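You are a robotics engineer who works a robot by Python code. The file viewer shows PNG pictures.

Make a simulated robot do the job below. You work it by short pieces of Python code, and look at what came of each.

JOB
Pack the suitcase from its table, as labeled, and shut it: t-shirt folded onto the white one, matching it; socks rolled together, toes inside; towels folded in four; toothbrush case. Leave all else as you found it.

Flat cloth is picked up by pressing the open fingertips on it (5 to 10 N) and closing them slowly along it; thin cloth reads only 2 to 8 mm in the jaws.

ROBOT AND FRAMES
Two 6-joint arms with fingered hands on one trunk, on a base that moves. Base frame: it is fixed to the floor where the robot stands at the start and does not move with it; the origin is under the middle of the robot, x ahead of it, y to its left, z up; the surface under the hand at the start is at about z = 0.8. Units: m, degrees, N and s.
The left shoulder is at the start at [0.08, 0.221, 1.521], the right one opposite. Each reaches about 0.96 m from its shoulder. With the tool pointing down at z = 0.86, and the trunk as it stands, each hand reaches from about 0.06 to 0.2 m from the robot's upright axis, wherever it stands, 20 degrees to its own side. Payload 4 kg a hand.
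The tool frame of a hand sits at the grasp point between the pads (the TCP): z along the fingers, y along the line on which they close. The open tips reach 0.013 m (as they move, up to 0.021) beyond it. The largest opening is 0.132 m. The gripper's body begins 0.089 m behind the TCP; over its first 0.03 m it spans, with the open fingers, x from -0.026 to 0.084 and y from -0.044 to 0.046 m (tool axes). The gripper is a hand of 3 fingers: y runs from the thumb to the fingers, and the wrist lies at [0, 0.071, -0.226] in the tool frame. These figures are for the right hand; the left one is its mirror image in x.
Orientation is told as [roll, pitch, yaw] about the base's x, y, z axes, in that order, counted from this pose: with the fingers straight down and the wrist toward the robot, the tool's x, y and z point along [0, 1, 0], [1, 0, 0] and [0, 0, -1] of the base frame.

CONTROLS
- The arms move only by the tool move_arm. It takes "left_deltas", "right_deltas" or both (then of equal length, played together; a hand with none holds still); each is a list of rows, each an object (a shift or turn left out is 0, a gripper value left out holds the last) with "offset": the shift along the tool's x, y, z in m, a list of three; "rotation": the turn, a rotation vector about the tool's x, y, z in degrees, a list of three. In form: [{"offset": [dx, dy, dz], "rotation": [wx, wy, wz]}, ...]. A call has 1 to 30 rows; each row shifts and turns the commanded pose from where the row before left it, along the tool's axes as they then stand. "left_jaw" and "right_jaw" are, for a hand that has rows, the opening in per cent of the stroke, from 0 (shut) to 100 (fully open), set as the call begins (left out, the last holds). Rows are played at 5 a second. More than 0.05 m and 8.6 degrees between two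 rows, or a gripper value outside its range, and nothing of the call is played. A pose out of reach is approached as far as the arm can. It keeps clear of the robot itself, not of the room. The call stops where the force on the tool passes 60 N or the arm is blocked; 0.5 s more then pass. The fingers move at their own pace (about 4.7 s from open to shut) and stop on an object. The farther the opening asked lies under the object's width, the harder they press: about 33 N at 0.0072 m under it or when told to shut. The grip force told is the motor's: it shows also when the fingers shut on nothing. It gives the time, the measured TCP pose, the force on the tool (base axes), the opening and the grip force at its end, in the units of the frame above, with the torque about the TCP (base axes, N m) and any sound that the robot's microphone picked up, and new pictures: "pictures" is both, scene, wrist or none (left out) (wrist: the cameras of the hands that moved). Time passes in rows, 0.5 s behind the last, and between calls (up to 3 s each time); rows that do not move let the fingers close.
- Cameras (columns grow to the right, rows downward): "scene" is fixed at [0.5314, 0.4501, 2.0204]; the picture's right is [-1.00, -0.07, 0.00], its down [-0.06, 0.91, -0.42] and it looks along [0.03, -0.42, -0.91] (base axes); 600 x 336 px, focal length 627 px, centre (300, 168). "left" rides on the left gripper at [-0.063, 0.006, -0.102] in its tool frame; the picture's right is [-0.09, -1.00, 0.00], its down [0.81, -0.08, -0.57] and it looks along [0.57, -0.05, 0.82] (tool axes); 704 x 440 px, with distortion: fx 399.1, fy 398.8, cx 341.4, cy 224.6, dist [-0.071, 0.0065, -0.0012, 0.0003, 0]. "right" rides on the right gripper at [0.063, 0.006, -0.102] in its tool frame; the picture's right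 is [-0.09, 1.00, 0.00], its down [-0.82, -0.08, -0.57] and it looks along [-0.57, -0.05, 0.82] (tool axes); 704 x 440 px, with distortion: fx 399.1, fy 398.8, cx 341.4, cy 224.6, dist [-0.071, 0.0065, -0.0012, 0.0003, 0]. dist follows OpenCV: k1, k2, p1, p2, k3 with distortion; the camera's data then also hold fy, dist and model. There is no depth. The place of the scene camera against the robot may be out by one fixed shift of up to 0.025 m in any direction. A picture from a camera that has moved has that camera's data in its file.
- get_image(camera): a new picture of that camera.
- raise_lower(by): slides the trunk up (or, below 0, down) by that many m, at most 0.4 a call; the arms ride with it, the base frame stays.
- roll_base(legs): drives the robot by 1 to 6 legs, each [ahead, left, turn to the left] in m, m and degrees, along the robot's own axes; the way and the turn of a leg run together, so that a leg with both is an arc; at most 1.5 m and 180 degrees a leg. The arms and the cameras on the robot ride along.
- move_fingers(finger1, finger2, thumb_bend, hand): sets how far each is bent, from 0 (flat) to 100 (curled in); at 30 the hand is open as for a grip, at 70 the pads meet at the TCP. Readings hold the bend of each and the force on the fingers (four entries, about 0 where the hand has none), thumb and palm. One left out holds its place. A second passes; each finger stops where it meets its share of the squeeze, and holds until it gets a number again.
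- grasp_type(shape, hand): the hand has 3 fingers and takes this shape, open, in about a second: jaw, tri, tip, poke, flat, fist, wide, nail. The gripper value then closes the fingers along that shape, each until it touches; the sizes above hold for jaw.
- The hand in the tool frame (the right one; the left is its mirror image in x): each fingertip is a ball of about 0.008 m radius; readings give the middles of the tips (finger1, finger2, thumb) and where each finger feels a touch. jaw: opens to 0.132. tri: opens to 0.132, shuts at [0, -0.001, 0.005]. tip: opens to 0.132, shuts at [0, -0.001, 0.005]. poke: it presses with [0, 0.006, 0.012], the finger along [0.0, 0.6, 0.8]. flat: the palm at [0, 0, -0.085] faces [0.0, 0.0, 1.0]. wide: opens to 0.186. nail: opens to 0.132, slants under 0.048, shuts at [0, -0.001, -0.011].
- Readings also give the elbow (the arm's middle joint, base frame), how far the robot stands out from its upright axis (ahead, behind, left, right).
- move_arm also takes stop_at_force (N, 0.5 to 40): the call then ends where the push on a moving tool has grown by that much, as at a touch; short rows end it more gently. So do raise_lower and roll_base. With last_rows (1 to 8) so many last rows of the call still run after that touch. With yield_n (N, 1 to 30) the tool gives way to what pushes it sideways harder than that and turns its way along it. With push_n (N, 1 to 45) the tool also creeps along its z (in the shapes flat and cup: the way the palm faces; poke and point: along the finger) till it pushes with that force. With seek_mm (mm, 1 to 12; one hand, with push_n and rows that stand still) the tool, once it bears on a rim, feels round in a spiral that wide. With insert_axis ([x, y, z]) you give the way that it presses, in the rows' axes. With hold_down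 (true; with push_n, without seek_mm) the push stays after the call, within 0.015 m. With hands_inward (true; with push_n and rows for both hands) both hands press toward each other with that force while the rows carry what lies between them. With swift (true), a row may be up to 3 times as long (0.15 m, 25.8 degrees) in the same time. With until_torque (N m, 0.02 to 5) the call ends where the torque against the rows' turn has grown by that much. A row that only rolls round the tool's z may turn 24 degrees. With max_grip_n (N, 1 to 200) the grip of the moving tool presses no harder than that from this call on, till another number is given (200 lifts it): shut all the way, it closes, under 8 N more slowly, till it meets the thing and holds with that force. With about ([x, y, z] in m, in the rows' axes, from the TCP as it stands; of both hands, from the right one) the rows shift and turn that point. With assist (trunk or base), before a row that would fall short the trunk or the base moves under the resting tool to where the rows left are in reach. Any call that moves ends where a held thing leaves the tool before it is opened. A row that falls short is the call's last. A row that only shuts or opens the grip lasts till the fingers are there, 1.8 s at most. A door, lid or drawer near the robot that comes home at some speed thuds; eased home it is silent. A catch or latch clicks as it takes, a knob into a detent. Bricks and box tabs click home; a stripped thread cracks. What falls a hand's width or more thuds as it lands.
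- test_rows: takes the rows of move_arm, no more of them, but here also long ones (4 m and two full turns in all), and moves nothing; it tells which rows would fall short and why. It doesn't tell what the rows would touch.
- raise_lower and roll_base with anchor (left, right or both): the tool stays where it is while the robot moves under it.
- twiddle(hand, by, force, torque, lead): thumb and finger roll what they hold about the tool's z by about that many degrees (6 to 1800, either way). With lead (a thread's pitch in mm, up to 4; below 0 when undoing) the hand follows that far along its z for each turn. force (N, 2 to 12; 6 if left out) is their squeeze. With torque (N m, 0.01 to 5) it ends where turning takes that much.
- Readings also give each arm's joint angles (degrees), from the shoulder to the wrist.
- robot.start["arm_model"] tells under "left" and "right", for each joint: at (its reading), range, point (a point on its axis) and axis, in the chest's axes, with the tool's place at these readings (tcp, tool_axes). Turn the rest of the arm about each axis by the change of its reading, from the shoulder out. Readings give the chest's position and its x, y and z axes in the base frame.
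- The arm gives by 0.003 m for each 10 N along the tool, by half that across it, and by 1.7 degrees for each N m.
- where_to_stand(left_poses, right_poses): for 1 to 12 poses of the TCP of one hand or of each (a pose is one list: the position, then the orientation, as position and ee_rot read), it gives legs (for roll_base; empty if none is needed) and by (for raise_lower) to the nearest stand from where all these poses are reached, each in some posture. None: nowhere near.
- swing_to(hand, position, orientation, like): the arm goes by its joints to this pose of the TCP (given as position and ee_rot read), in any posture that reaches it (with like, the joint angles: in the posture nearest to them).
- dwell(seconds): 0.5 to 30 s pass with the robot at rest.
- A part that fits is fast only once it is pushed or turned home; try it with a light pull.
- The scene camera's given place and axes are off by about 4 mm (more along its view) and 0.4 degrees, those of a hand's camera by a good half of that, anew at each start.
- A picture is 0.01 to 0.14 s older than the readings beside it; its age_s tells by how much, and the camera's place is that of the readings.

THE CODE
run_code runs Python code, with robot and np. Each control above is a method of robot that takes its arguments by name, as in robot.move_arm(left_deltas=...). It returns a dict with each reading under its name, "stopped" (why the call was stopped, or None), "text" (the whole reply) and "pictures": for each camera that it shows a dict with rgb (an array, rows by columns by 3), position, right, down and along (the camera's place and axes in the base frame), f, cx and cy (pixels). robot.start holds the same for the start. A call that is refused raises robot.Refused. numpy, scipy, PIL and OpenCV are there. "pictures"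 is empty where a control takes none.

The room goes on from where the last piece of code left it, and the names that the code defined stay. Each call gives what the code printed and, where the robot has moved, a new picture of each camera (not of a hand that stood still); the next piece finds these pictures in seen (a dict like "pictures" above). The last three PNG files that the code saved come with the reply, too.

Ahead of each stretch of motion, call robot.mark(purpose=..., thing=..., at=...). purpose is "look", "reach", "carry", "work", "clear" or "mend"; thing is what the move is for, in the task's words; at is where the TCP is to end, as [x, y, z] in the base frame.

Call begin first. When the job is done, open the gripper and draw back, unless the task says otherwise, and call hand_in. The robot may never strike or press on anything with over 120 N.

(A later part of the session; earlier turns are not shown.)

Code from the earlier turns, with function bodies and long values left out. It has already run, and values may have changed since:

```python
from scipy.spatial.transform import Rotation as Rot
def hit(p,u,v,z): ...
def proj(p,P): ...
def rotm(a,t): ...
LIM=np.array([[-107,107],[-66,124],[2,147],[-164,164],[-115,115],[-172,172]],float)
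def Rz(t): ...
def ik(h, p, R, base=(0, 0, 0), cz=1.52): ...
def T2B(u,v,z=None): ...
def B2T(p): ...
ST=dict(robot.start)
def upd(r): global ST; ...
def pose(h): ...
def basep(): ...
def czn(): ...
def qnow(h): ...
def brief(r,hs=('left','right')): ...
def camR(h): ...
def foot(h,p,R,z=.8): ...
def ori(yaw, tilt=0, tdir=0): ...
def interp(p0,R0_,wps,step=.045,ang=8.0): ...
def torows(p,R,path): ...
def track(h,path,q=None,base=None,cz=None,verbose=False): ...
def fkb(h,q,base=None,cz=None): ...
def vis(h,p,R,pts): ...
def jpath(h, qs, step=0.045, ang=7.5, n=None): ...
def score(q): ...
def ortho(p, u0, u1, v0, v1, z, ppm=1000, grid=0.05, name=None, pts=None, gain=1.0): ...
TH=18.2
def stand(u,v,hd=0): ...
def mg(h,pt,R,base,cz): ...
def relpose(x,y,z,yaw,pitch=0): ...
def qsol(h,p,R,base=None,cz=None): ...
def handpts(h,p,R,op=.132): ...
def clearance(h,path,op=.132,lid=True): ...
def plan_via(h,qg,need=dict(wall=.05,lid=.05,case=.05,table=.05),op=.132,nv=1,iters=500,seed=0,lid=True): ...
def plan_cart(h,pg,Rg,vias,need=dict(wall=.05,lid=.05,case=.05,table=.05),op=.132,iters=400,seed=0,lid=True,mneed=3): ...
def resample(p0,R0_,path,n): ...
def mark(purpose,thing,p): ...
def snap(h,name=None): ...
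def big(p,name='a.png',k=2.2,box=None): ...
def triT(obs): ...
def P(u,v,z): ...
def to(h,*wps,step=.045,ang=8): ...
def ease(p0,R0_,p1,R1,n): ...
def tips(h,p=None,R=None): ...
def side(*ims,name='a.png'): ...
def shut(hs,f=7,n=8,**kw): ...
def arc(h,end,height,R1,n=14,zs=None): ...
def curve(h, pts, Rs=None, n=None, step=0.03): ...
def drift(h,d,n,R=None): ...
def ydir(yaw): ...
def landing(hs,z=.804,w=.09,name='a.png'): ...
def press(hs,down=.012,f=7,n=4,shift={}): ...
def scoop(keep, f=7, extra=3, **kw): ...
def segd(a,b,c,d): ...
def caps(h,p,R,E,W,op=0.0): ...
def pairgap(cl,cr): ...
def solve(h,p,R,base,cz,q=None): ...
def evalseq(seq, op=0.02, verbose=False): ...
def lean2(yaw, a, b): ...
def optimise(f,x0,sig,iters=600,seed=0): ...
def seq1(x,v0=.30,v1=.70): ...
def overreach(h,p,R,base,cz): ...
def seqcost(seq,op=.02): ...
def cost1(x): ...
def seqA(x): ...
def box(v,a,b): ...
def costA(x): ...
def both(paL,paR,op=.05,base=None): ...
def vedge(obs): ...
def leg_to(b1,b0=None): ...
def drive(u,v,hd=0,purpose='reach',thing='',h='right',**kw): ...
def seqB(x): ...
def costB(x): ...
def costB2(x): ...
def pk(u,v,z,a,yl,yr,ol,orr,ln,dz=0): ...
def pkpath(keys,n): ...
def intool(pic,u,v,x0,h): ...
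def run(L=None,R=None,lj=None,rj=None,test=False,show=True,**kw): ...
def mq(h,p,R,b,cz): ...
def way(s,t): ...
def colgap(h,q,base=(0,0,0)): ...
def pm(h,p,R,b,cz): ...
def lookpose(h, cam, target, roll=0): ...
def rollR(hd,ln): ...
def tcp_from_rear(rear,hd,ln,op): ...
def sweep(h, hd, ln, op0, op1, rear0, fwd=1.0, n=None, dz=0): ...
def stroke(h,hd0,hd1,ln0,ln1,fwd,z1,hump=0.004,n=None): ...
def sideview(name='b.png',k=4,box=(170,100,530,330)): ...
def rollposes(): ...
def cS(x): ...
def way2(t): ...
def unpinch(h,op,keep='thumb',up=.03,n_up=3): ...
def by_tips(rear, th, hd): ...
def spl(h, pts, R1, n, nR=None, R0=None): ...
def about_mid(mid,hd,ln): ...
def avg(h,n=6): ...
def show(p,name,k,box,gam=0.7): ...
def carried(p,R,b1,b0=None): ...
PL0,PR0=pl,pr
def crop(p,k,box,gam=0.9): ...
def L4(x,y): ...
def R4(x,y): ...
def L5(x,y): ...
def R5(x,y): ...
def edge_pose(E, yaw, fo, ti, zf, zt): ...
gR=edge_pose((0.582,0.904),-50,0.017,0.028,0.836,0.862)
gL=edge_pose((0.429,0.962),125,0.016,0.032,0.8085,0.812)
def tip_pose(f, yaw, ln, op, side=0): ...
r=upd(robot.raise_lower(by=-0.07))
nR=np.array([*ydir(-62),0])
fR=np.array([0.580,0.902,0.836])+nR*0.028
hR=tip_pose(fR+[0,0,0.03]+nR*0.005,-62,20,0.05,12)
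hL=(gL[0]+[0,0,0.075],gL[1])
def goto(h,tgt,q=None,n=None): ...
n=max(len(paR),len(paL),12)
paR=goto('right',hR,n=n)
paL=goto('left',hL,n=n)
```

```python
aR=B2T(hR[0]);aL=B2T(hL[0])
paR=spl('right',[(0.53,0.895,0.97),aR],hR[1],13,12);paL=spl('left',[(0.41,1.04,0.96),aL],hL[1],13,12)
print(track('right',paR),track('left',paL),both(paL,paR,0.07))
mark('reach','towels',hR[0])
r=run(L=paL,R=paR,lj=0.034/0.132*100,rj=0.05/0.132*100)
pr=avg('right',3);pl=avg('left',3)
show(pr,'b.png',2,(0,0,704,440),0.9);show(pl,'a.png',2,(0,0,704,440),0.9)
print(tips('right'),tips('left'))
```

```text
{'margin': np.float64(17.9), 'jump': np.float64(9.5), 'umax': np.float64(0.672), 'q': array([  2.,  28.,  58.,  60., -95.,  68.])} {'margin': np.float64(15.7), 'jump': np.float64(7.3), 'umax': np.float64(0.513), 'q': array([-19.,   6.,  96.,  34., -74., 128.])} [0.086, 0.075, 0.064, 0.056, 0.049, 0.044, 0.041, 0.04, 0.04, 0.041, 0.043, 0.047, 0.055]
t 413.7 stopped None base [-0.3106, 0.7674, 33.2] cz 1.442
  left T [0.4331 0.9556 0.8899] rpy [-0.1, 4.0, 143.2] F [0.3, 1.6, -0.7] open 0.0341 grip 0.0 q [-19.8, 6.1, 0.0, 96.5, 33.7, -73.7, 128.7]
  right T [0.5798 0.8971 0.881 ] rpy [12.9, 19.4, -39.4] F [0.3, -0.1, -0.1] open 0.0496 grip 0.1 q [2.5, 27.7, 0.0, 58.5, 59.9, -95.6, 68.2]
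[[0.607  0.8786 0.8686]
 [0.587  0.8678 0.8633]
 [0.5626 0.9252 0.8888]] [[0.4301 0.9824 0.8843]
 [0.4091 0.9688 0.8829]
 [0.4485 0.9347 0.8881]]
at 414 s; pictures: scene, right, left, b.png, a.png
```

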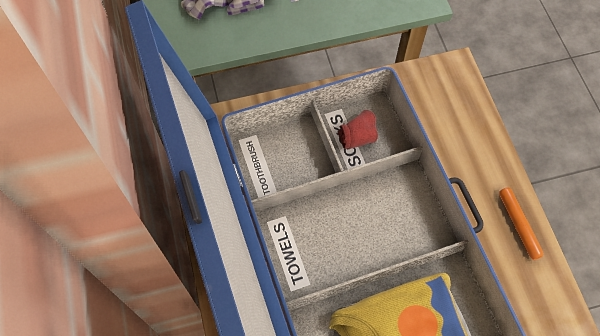

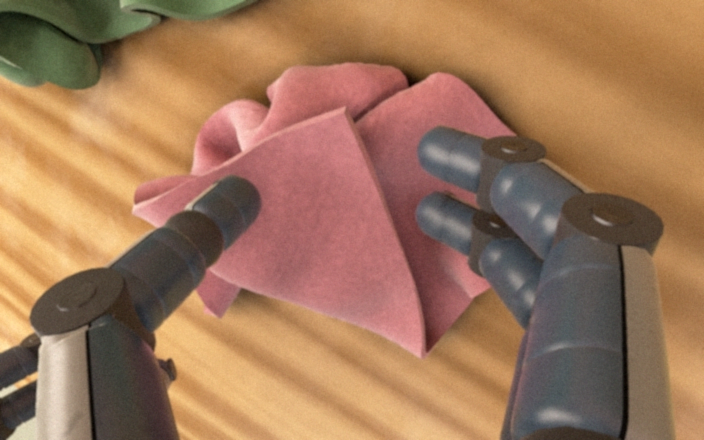

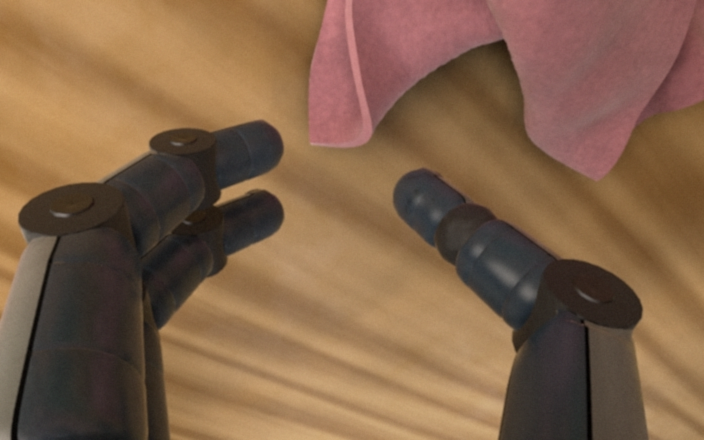

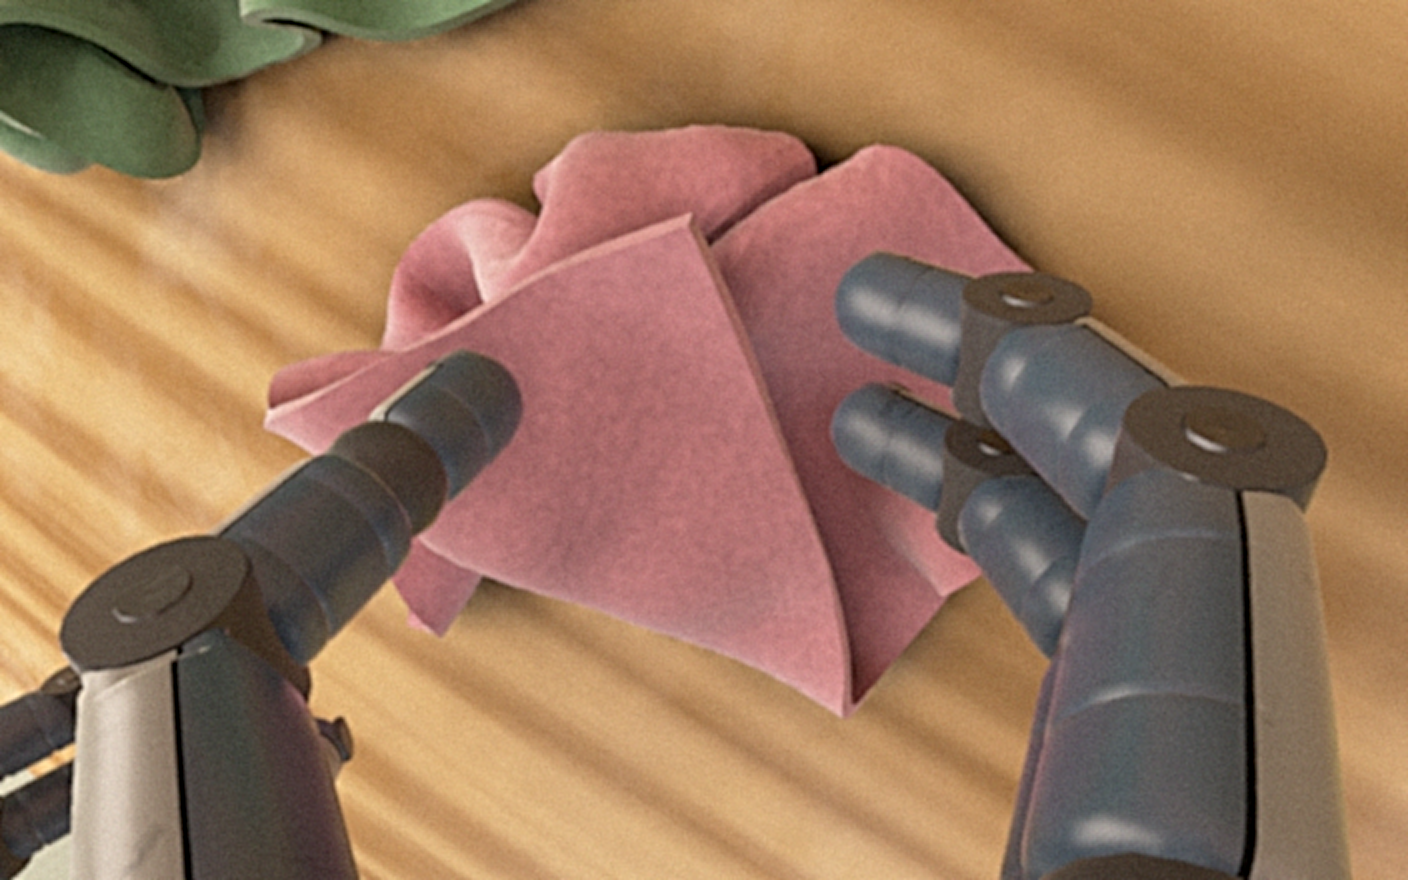

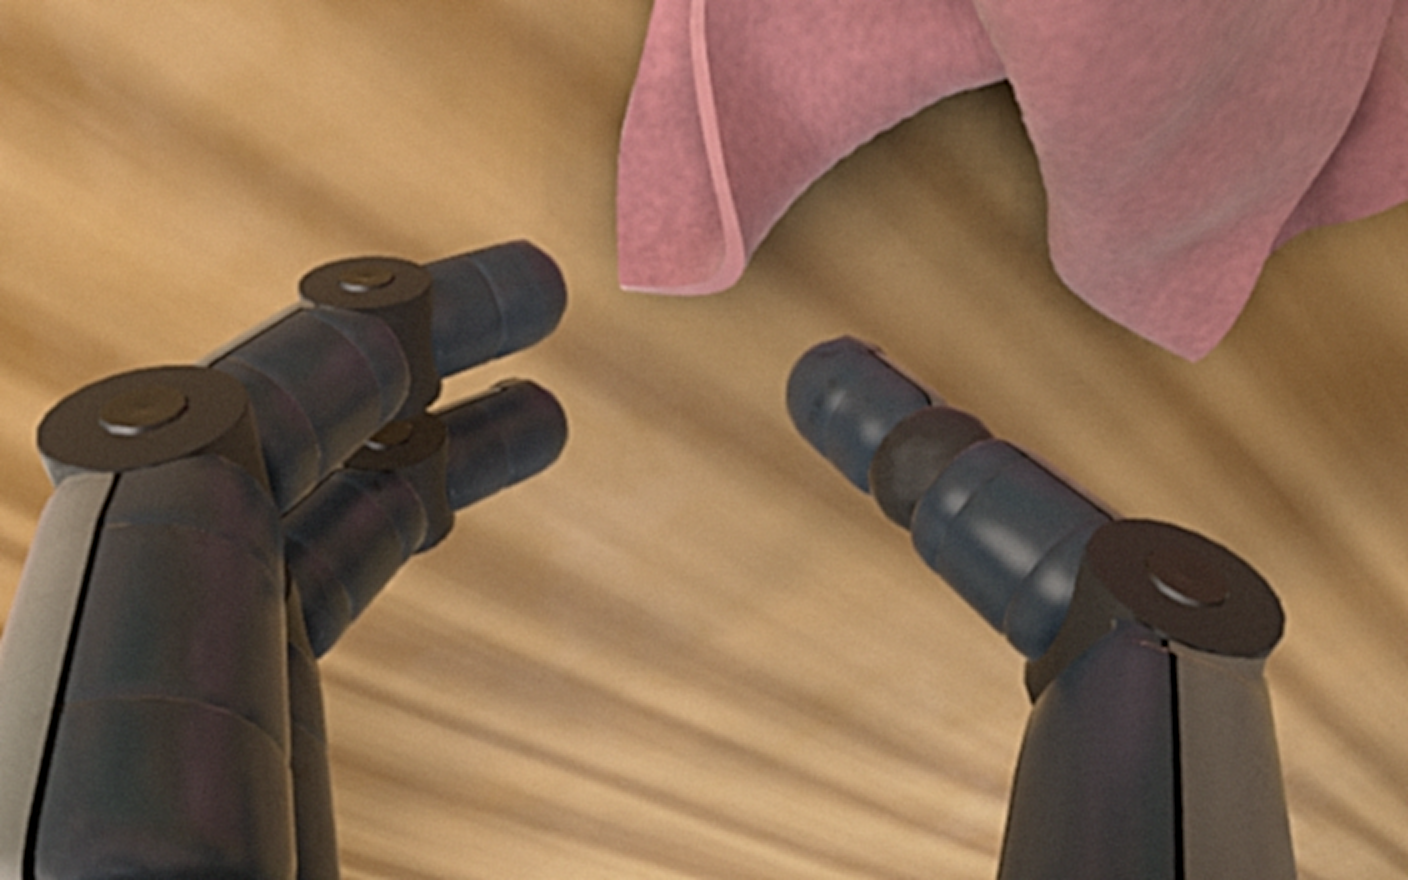

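```python
o1=lambda x,y:(PL0,430+x/4,90+y/4);o2=lambda x,y:(PR0,200+(x-720)/4,85+y/4)
print('P1',triT([o1(362,78),o2(1050,62),(pr,345.5,107)]))
print('F',triT([o1(647,485),o2(1422,412),(pr,424,357)]))
print('hump',triT([o2(1170,45),(pr,440,73)]))
print('P2',triT([o1(208,755),o2(962,760),(pl,310,144)]))
# right hem: heights that fit both views
for x,y in[(740,330),(790,450)]:
    print([ (z,B2T(hit(pr,x/2,y/2,z)).round(3)[:2].tolist(),(4*(proj(PR0,hit(pr,x/2,y/2,z)[None])[0]-[200,85])+[720,0]).round().tolist()) for z in(0.83,0.84,0.85)])
```

```text
P1 (array([0.5953, 0.916 , 0.8512]), [0.0019, 0.0021, 0.0015])
F (array([0.4961, 0.8262, 0.8227]), [0.0028, 0.0006, 0.0032])
hump (array([0.6181, 0.8928, 0.8155]), [0.0044, 0.0044])
P2 (array([0.4152, 0.9514, 0.8133]), [0.0014, 0.0003, 0.0015])
[(0.83, [0.575, 0.902], [1119.0, 157.0]), (0.84, [0.579, 0.901], [1117.0, 126.0]), (0.85, [0.582, 0.899], [1114.0, 93.0])]
[(0.83, [0.557, 0.88], [1203.0, 207.0]), (0.84, [0.562, 0.88], [1197.0, 173.0]), (0.85, [0.567, 0.88], [1190.0, 137.0])]
at 414 s; pictures: none, as the robot has not moved
```

```python
def th_pose(t,yaw,ln,w,side=0):
    R=rotm(Rz(TH+yaw)@np.array([1.,0,0]),np.radians(side))@rollR(yaw+180,ln)
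    return T2B(*t)-R@np.array([0,-w/2,.004]),R
T1=np.array([0.567,0.934,0.858])
g=th_pose(T1,-60,25,0.066,12)
pa=ease(*pose('right'),*g,4)
ws=np.linspace(0.066,0.016,10)[1:];lns=np.interp(ws,[0.016,0.048,0.066],[32,33,25]);dz=np.interp(ws,[0.016,0.048,0.066],[-0.006,-0.001,0])
pb=[th_pose(T1+[0,0,d],-60,l,w,12) for w,l,d in zip(ws,lns,dz)];pb+=[pb[-1]]*2
print(track('right',pa+pb))
mark('reach','towels',pb[-1][0])
r=run(R=pa);print(tips('right'))
pr=snap('right');big(pr,'c.png',1.5)
r=run(R=pb,rj=0);print(r['right_fingertips'])
pr=snap('right');big(pr,'b.png',1.5)
```

```text
{'margin': -99, 'jump': np.float64(9.2), 'umax': np.float64(0.696), 'q': array([  3.,  43.,  20.,  68., -94.,  47.])}
t 415.0 stopped None base [-0.3106, 0.7674, 33.2] cz 1.442
  right T [0.585  0.9078 0.8474] rpy [13.0, 24.4, -36.5] F [0.0, -0.2, 0.3] open 0.0496 grip 0.0 q [3.0, 36.7, 0.0, 34.9, 62.8, -93.3, 54.9]
[[0.6125 0.8917 0.8324]
 [0.5927 0.8802 0.8272]
 [0.5668 0.9343 0.8581]]
t 418.5 stopped None base [-0.3106, 0.7674, 33.2] cz 1.442
  right T [0.5712 0.9243 0.8515] rpy [13.8, 29.3, -34.7] F [0.6, -0.8, -0.7] open 0.0 grip 20.1 q [2.4, 37.8, 0.0, 31.0, 66.9, -94.8, 52.6]
[[0.0126, 0.0064, 0.0064], [-0.012, 0.0096, 0.0056], [-0.0005, -0.0096, 0.0056]]
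at 419 s; pictures: scene, right, c.png, b.png
```

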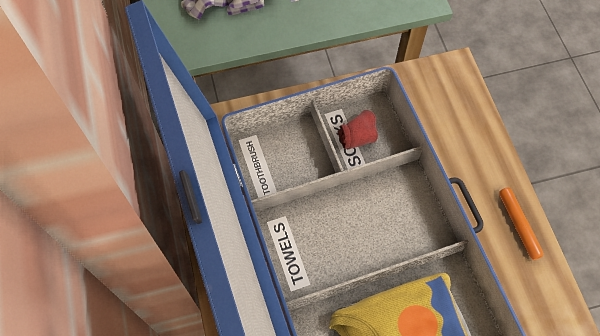

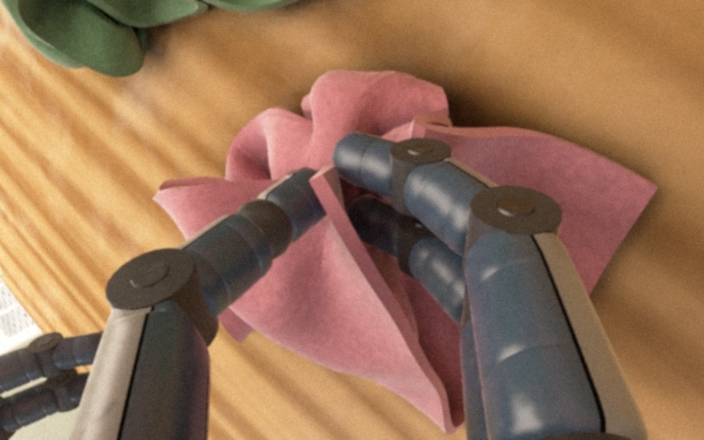

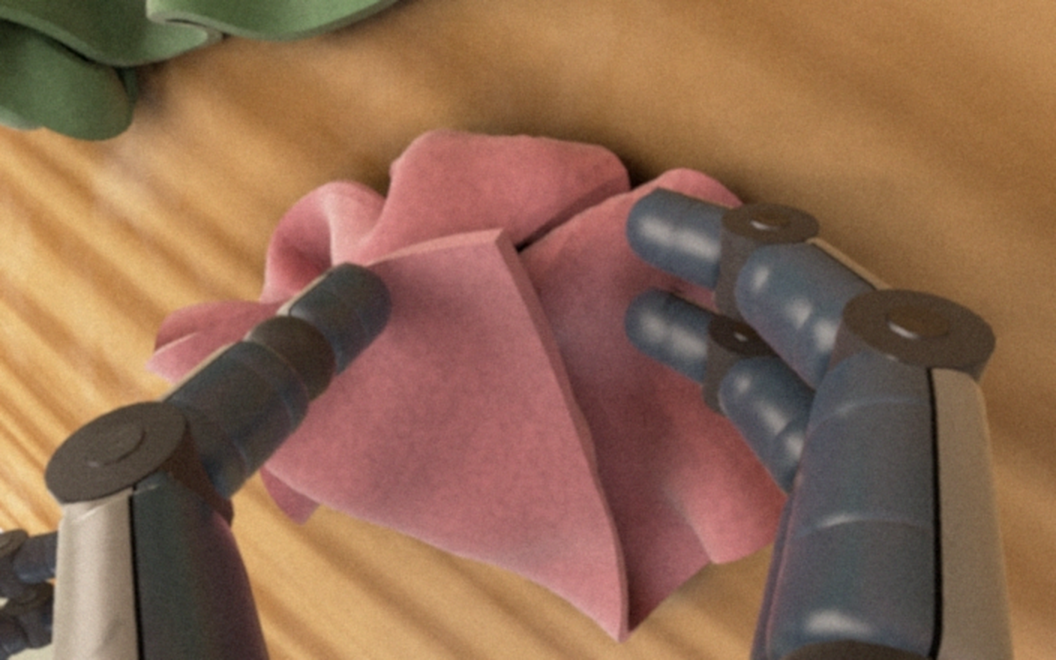

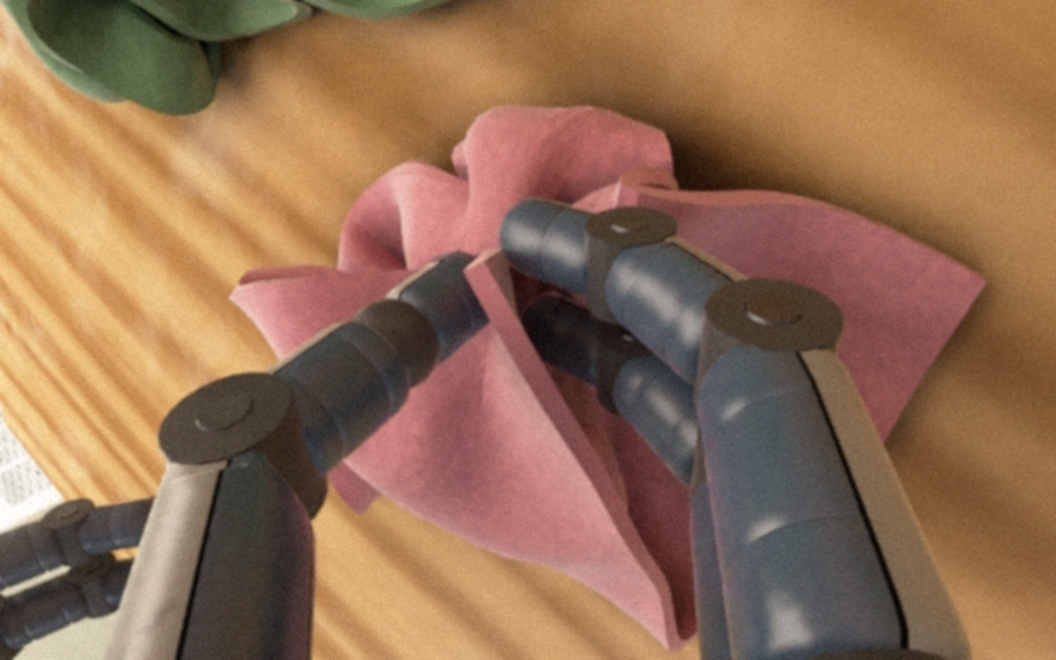

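```python
import inspect
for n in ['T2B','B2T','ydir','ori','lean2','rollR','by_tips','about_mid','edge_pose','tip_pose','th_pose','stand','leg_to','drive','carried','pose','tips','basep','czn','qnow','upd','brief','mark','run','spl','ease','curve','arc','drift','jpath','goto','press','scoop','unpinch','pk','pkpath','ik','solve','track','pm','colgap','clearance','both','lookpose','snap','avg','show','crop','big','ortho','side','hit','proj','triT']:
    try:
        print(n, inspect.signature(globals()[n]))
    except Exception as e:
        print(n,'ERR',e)
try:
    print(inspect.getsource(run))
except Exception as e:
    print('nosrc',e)
pl=snap('left'); pr=snap('right')
show(pl,'l.png'); show(pr,'r.png')
print(B2T(*pose('left')[0]) if False else pose('left'), pose('right'))
```

```text
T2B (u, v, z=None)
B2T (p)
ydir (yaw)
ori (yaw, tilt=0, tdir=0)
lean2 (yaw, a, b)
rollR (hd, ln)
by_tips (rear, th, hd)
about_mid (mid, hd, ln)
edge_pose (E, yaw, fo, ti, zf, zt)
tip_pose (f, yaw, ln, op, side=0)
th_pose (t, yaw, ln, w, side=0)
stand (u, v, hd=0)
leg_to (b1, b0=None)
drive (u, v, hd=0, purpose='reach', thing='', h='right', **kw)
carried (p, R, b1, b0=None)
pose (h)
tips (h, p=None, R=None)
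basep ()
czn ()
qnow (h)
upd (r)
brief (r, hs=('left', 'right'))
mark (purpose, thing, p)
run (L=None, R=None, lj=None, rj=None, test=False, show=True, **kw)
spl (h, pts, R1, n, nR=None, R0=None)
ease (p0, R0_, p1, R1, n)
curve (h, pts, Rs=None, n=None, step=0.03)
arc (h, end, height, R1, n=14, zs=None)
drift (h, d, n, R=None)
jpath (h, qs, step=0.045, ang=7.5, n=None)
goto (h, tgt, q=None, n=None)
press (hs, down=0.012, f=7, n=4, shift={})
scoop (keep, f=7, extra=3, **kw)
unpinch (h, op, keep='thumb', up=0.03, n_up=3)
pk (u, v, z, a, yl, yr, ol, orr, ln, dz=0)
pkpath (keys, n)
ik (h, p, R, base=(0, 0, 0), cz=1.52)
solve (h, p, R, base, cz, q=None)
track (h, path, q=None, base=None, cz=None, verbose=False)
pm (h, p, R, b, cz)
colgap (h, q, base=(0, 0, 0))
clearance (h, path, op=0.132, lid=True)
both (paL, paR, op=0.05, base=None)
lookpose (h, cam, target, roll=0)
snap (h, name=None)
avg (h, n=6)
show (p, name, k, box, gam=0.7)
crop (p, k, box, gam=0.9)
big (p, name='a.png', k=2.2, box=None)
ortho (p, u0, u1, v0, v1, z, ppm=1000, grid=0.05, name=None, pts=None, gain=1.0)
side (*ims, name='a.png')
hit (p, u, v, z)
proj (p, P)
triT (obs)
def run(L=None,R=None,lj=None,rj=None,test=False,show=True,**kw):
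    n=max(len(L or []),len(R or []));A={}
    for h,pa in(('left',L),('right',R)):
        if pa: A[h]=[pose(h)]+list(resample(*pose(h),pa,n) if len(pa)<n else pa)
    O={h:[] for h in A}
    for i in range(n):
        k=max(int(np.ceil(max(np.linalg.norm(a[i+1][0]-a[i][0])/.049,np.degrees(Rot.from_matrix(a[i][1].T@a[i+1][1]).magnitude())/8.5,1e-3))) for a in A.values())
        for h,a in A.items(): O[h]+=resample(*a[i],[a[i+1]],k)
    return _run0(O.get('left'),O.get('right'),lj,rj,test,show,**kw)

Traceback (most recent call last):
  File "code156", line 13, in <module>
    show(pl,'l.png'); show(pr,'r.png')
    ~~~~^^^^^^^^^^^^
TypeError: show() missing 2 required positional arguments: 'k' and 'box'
at 419 s; pictures: none, as the robot has not moved
```

```python
big(pl,'l.png',1.6); big(pr,'r.png',1.6)
print(B2T(pose('left')[0]),B2T(pose('right')[0]))
```

```text
[0.4331 0.9557 0.8899] [0.5712 0.9243 0.8515]
at 419 s; pictures: l.png, r.png
```

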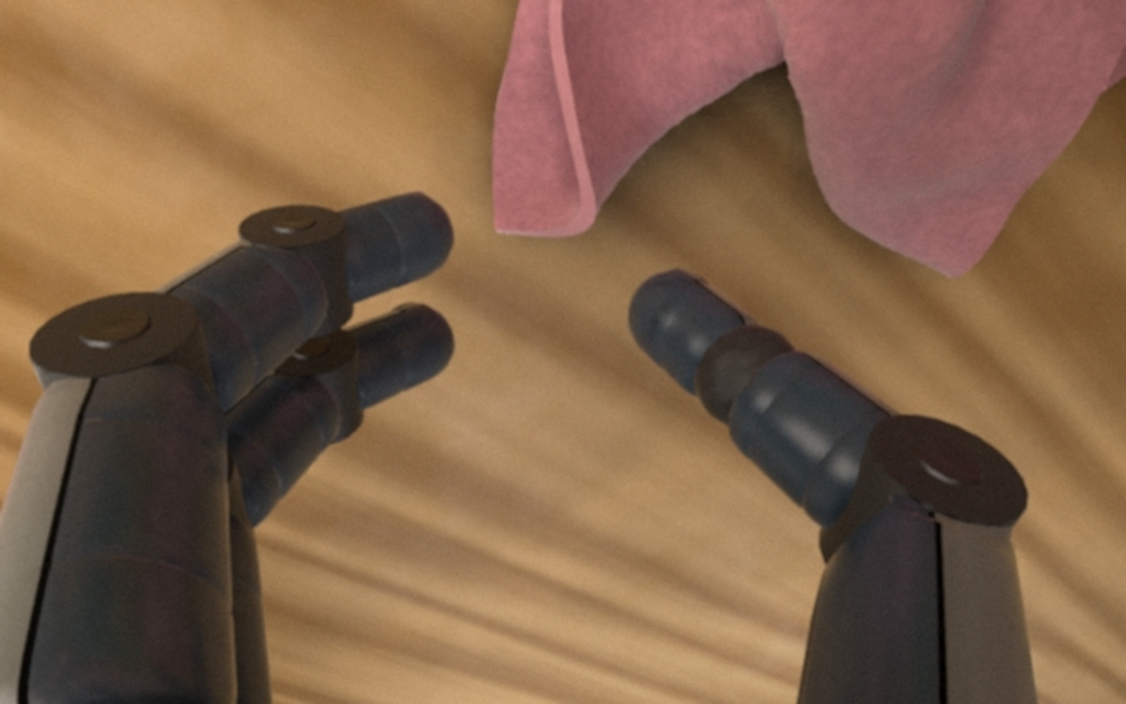

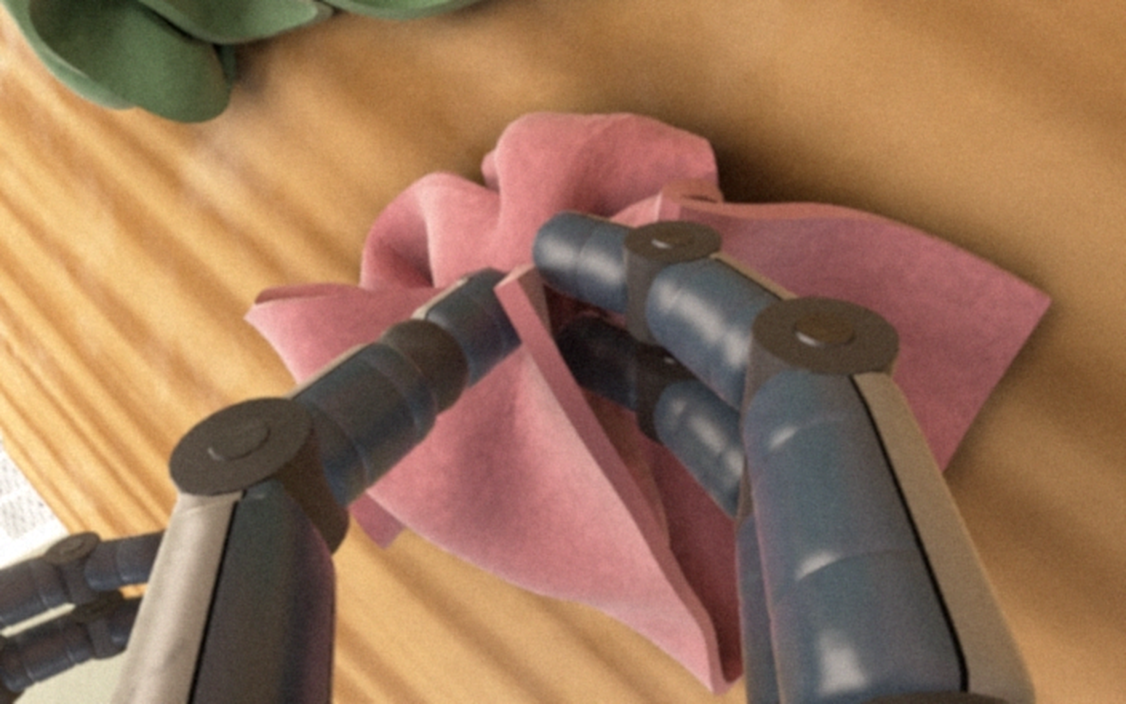

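```python
def u8(p):
    q=dict(p);q['rgb']=np.clip(p['rgb'],0,255).astype(np.uint8);return q
ortho(u8(PR0),0.35,0.78,0.72,1.32,0.82,ppm=1800,name='a.png')
ortho(u8(PL0),0.35,0.78,0.72,1.32,0.82,ppm=1800,name='b.png')
```

```text
at 419 s; pictures: a.png, b.png
```

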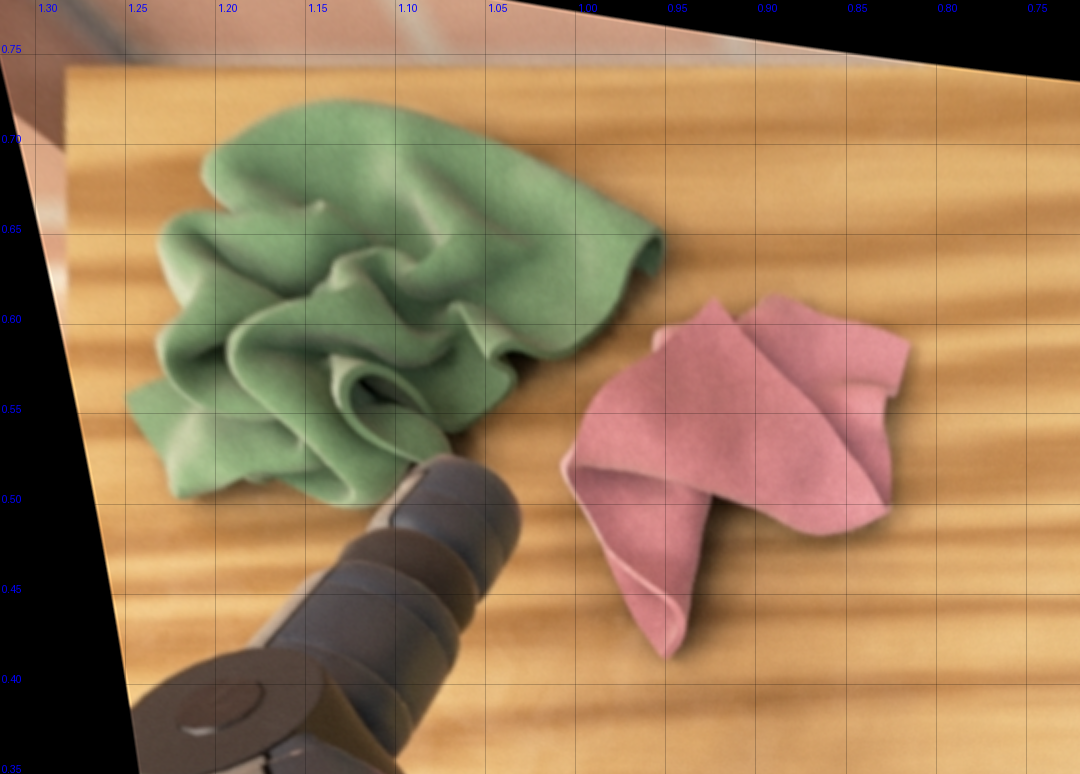

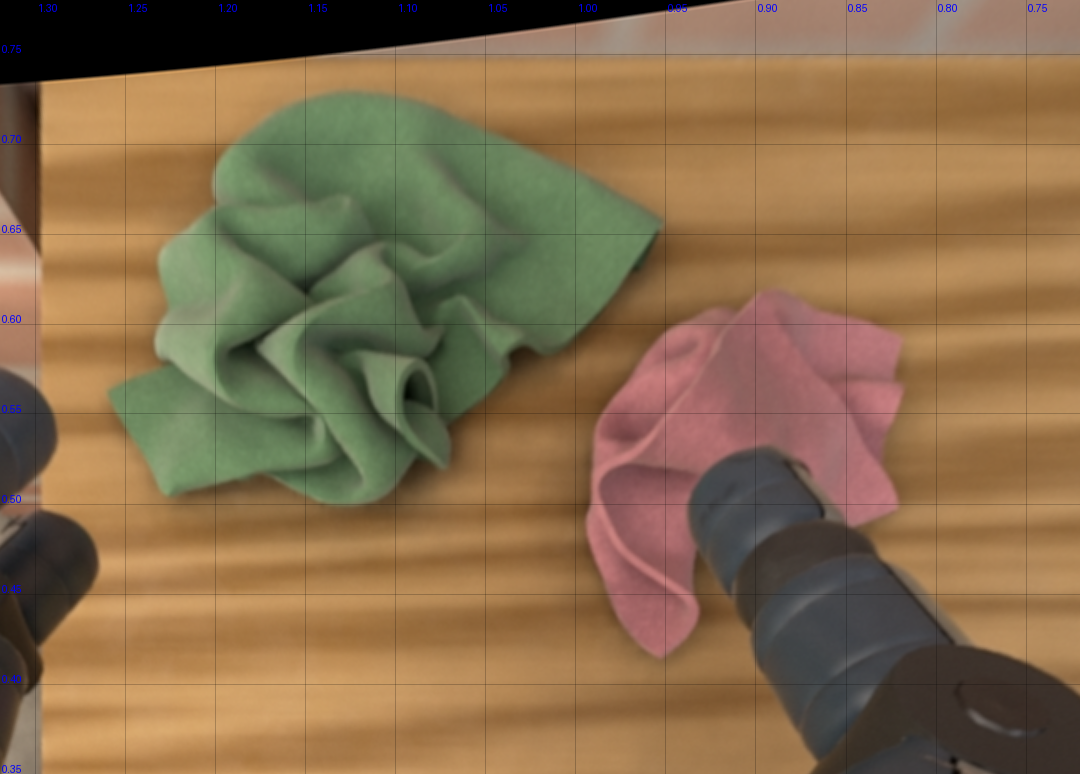

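```python
p,R=pose('right')
pa=spl('right',[(0.566,0.915,0.885),(0.552,0.880,0.935)],R,8)
print(track('right',pa))
print(both([pose('left')]*8,pa))
mark('reach','pink towel',pa[-1][0])
r=run(R=pa)
print(ST['right_fingertips'])
pl=avg('left',3); pr=avg('right',3)
big(u8(pl),'l.png',1.6); big(u8(pr),'r.png',1.6)
```

```text
{'margin': np.float64(8.1), 'jump': np.float64(5.2), 'umax': np.float64(0.689), 'q': array([   6.,   26.,   66.,   70., -107.,   73.])}
[0.059, 0.056, 0.054, 0.052, 0.05, 0.047, 0.045, 0.043]
t 420.8 stopped None base [-0.3106, 0.7674, 33.2] cz 1.442
  right T [0.5511 0.88   0.9358] rpy [13.8, 29.3, -34.7] F [0.5, 0.0, -1.2] open 0.0 grip 20.0 q [6.6, 25.2, 0.0, 67.0, 70.2, -107.3, 73.2]
[[0.0126, 0.0064, 0.0064], [-0.012, 0.0096, 0.0056], [-0.0005, -0.0096, 0.0056]]
at 421 s; pictures: scene, right, l.png, r.png
```

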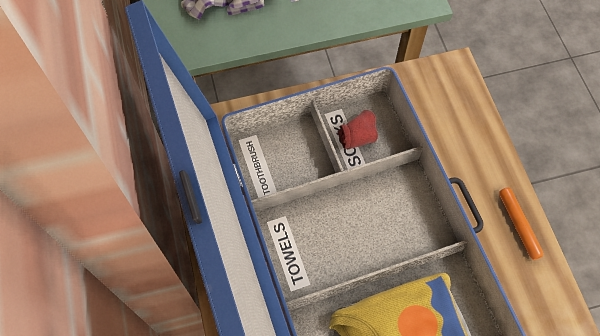

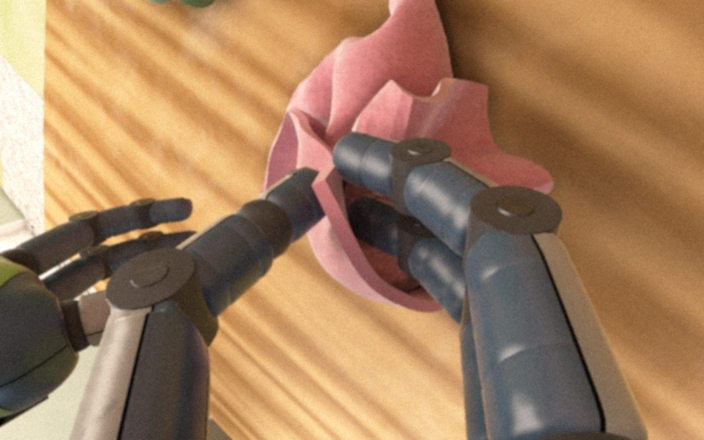

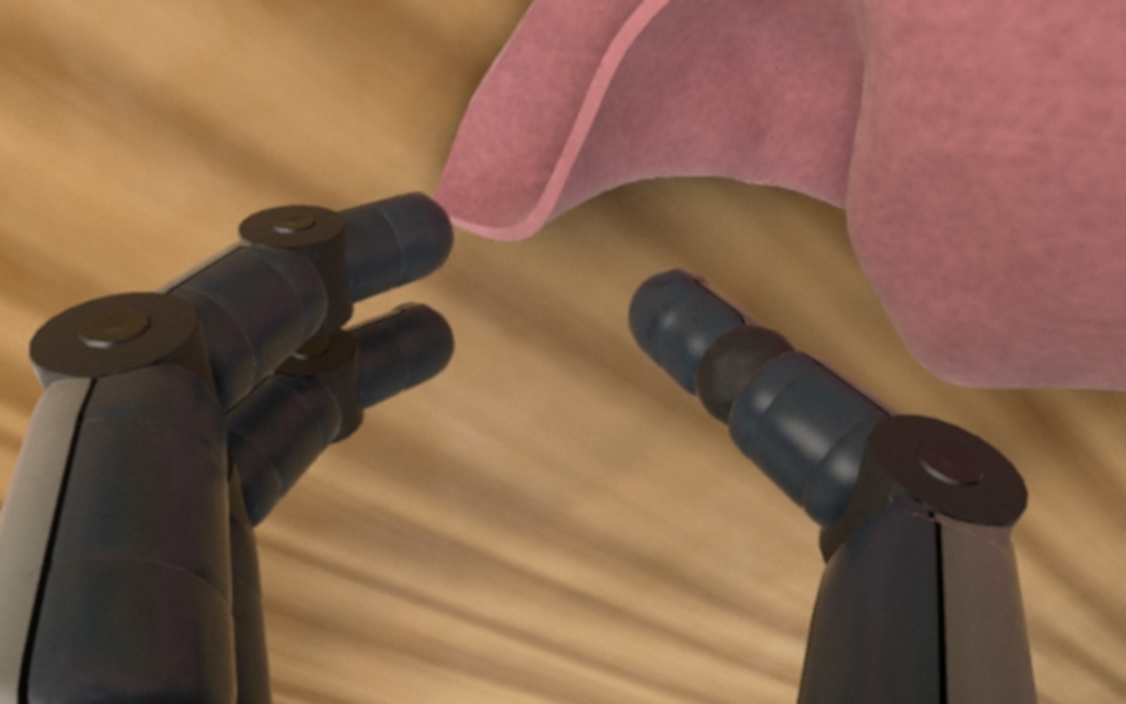

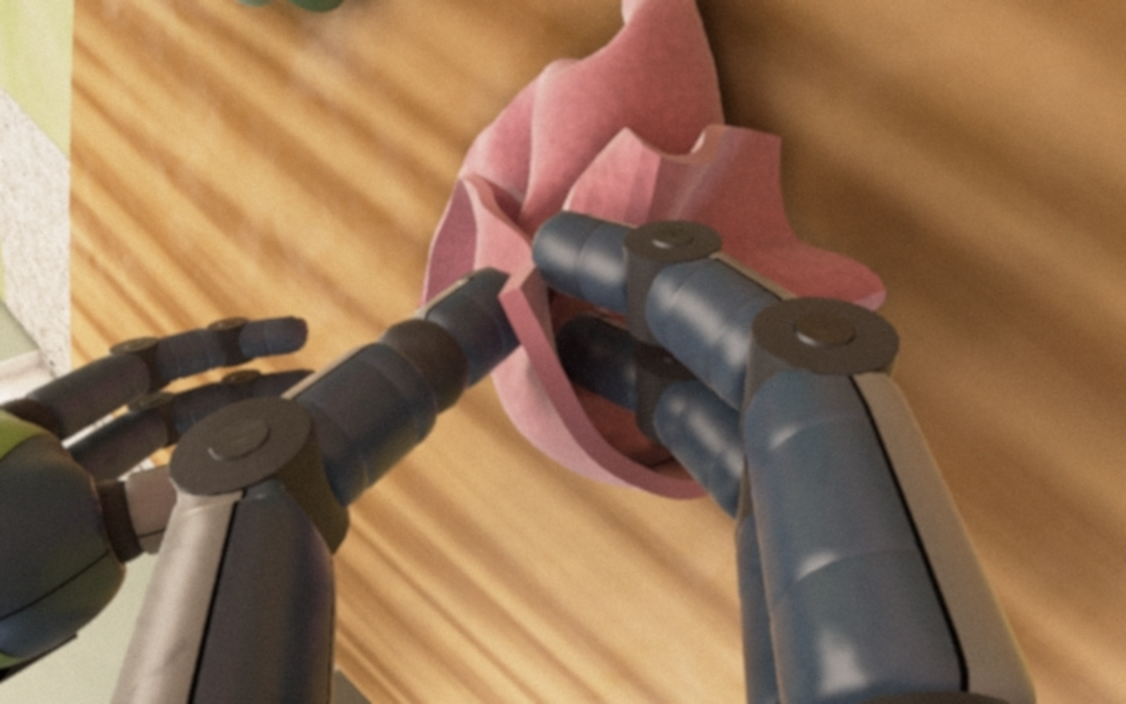

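```python
for x,y in [(436,200),(470,100),(530,5),(520,238),(660,180),(845,205)]:
    print((x,y),[B2T(hit(pl,x/1.6,y/1.6,z)).round(3).tolist() for z in (0.805,0.815,0.825)])
print(tips('left'))
print(gL[2:],B2T(gL[0]))
ortho(u8(pl),0.35,0.62,0.82,1.08,0.808,ppm=3000,name='a.png',grid=0.02)
for P in [(0.42,0.96,0.81)]:
    print(proj(pr,T2B(*P))*1.6)
```

```text
(436, 200) [[0.41, 0.971, 0.805], [0.413, 0.973, 0.815], [0.417, 0.974, 0.825]]
(470, 100) [[0.44, 0.98, 0.805], [0.442, 0.982, 0.815], [0.444, 0.983, 0.825]]
(530, 5) [[0.469, 0.983, 0.805], [0.469, 0.984, 0.815], [0.47, 0.985, 0.825]]
(520, 238) [[0.416, 0.943, 0.805], [0.419, 0.946, 0.815], [0.422, 0.949, 0.825]]
(660, 180) [[0.457, 0.922, 0.805], [0.458, 0.926, 0.815], [0.459, 0.93, 0.825]]
(845, 205) [[0.49, 0.869, 0.805], [0.49, 0.876, 0.815], [0.489, 0.883, 0.825]]
[[0.4302 0.9824 0.8842]
 [0.4093 0.9689 0.8828]
 [0.4487 0.9347 0.888 ]]
(np.float64(0.032127435003332594), array([0.4198, 0.9751, 0.8085]), array([0.4474, 0.9358, 0.812 ])) [0.4334 0.9557 0.8152]
[[437.1461 329.411 ]]
at 421 s; pictures: a.png
```

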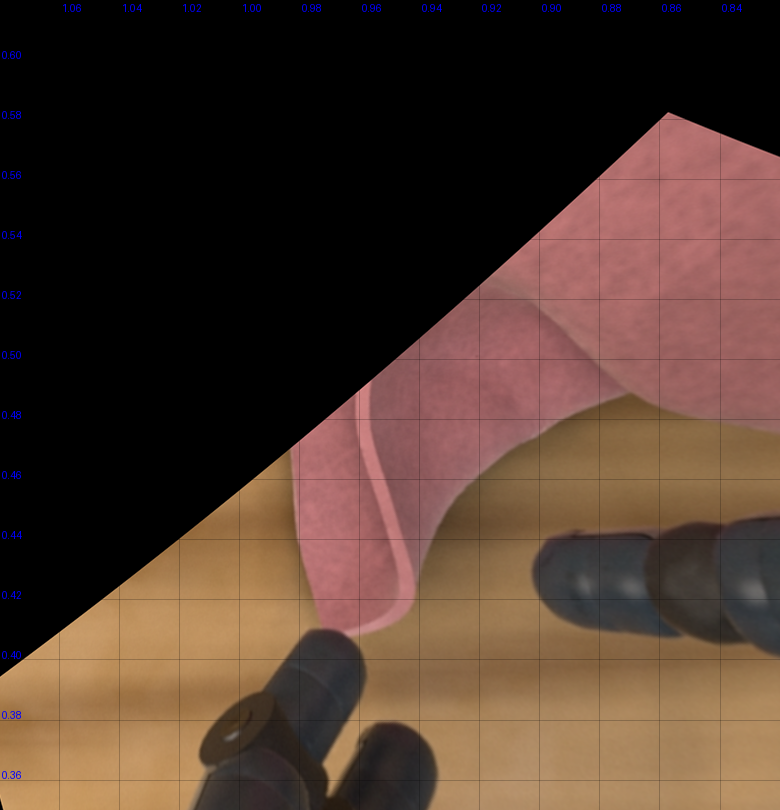

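```python
print(LIM)
b=basep()
p,R=pose('right')
def desc(R):
    z=B2T(R[:,2]);y=B2T(R[:,1]);return 'z',z.round(2),'y',y.round(2)
print(desc(R))
for yaw in(-60,-45,-30,-10):
    for a,bb in((30,10),(30,30),(40,30),(45,15),(20,45)):
        o=solve('right',T2B(0.50,0.795,0.925),lean2(yaw,a,bb),b,czn(),qnow('right'))
        print(yaw,a,bb,None if o is None else (o[0].round(0),round(o[1])))
```

```text
[[-107.  107.]
 [ -66.  124.]
 [   2.  147.]
 [-164.  164.]
 [-115.  115.]
 [-172.  172.]]
('z', array([-0.1 ,  0.52, -0.85]), 'y', array([ 0.53, -0.7 , -0.49]))
-60 30 10 (array([  5.,  -4., 111.,  42., -91.,  65.]), 24)
-60 30 30 (array([ 16.,  -4., 103.,  63., -94.,  51.]), 21)
-60 40 30 (array([ 15.,  -9., 105.,  64., -86.,  41.]), 29)
-60 45 15 (array([  6., -13., 112.,  46., -75.,  49.]), 35)
-60 20 45 (array([  21.,    2.,   89.,   78., -104.,   50.]), 11)
-45 30 10 (array([  3.,  -2., 110.,  37., -99.,  55.]), 16)
-45 30 30 (array([  14.,   -3.,  103.,   57., -101.,   41.]), 14)
-45 40 30 (array([ 14.,  -8., 106.,  56., -92.,  33.]), 23)
-45 45 15 (array([  5., -11., 113.,  39., -83.,  42.]), 32)
-45 20 45 (array([  20.,    4.,   89.,   71., -110.,   38.]), 5)
-30 30 10 (array([   2.,    0.,  109.,   30., -107.,   45.]), 8)
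-30 30 30 (array([  13.,   -1.,  104.,   49., -106.,   30.]), 9)
-30 40 30 (array([ 12.,  -7., 107.,  47., -96.,  24.]), 19)
-30 45 15 (array([  2.,  -9., 113.,  30., -89.,  34.]), 26)
-30 20 45 (array([  19.,    5.,   90.,   63., -115.,   26.]), 0)
-10 30 10 (array([  -1.,    2.,  108.,   19., -114.,   29.]), 1)
-10 30 30 (array([  10.,    0.,  105.,   37., -111.,   15.]), 4)
-10 40 30 (array([   9.,   -6.,  109.,   35., -100.,   10.]), 15)
-10 45 15 (array([ -1.,  -7., 114.,  18., -96.,  22.]), 19)
-10 20 45 (array([  17.,    6.,   92.,   51., -119.,    8.]), -4)
at 421 s; pictures: none, as the robot has not moved
```

```python
pa=spl('right',[(0.502,0.795,0.930)],lean2(-45,27,32),8)
print(track('right',pa))
print(both([pose('left')]*8,pa))
mark('work','pink towel',pa[-1][0])
r=run(R=pa)
print(ST['right_fingertips'])
pl=avg('left',3); pr=avg('right',3)
big(u8(pl),'l.png',1.6); big(u8(pr),'r.png',1.6)
ortho(u8(pl),0.35,0.62,0.82,1.08,0.808,ppm=3000,name='a.png',grid=0.02)
```

```text
{'margin': np.float64(7.8), 'jump': np.float64(5.6), 'umax': np.float64(0.651), 'q': array([  15.,   -0.,  101.,   59., -104.,   42.])}
[0.036, 0.031, 0.03, 0.032, 0.037, 0.044, 0.053, 0.063]
t 423.5 stopped None base [-0.3106, 0.7674, 33.2] cz 1.442
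  right T [0.5015 0.7949 0.9295] rpy [41.5, 3.3, -25.8] F [0.2, 0.1, -0.3] open 0.0 grip 19.4 q [15.4, -0.5, 0.0, 101.6, 59.0, -103.8, 42.7]
[[0.0117, 0.0076, 0.0051], [-0.012, 0.0096, 0.0056], [-0.0005, -0.0096, 0.0056]]
at 424 s; pictures: scene, right, l.png, r.png, a.png
```

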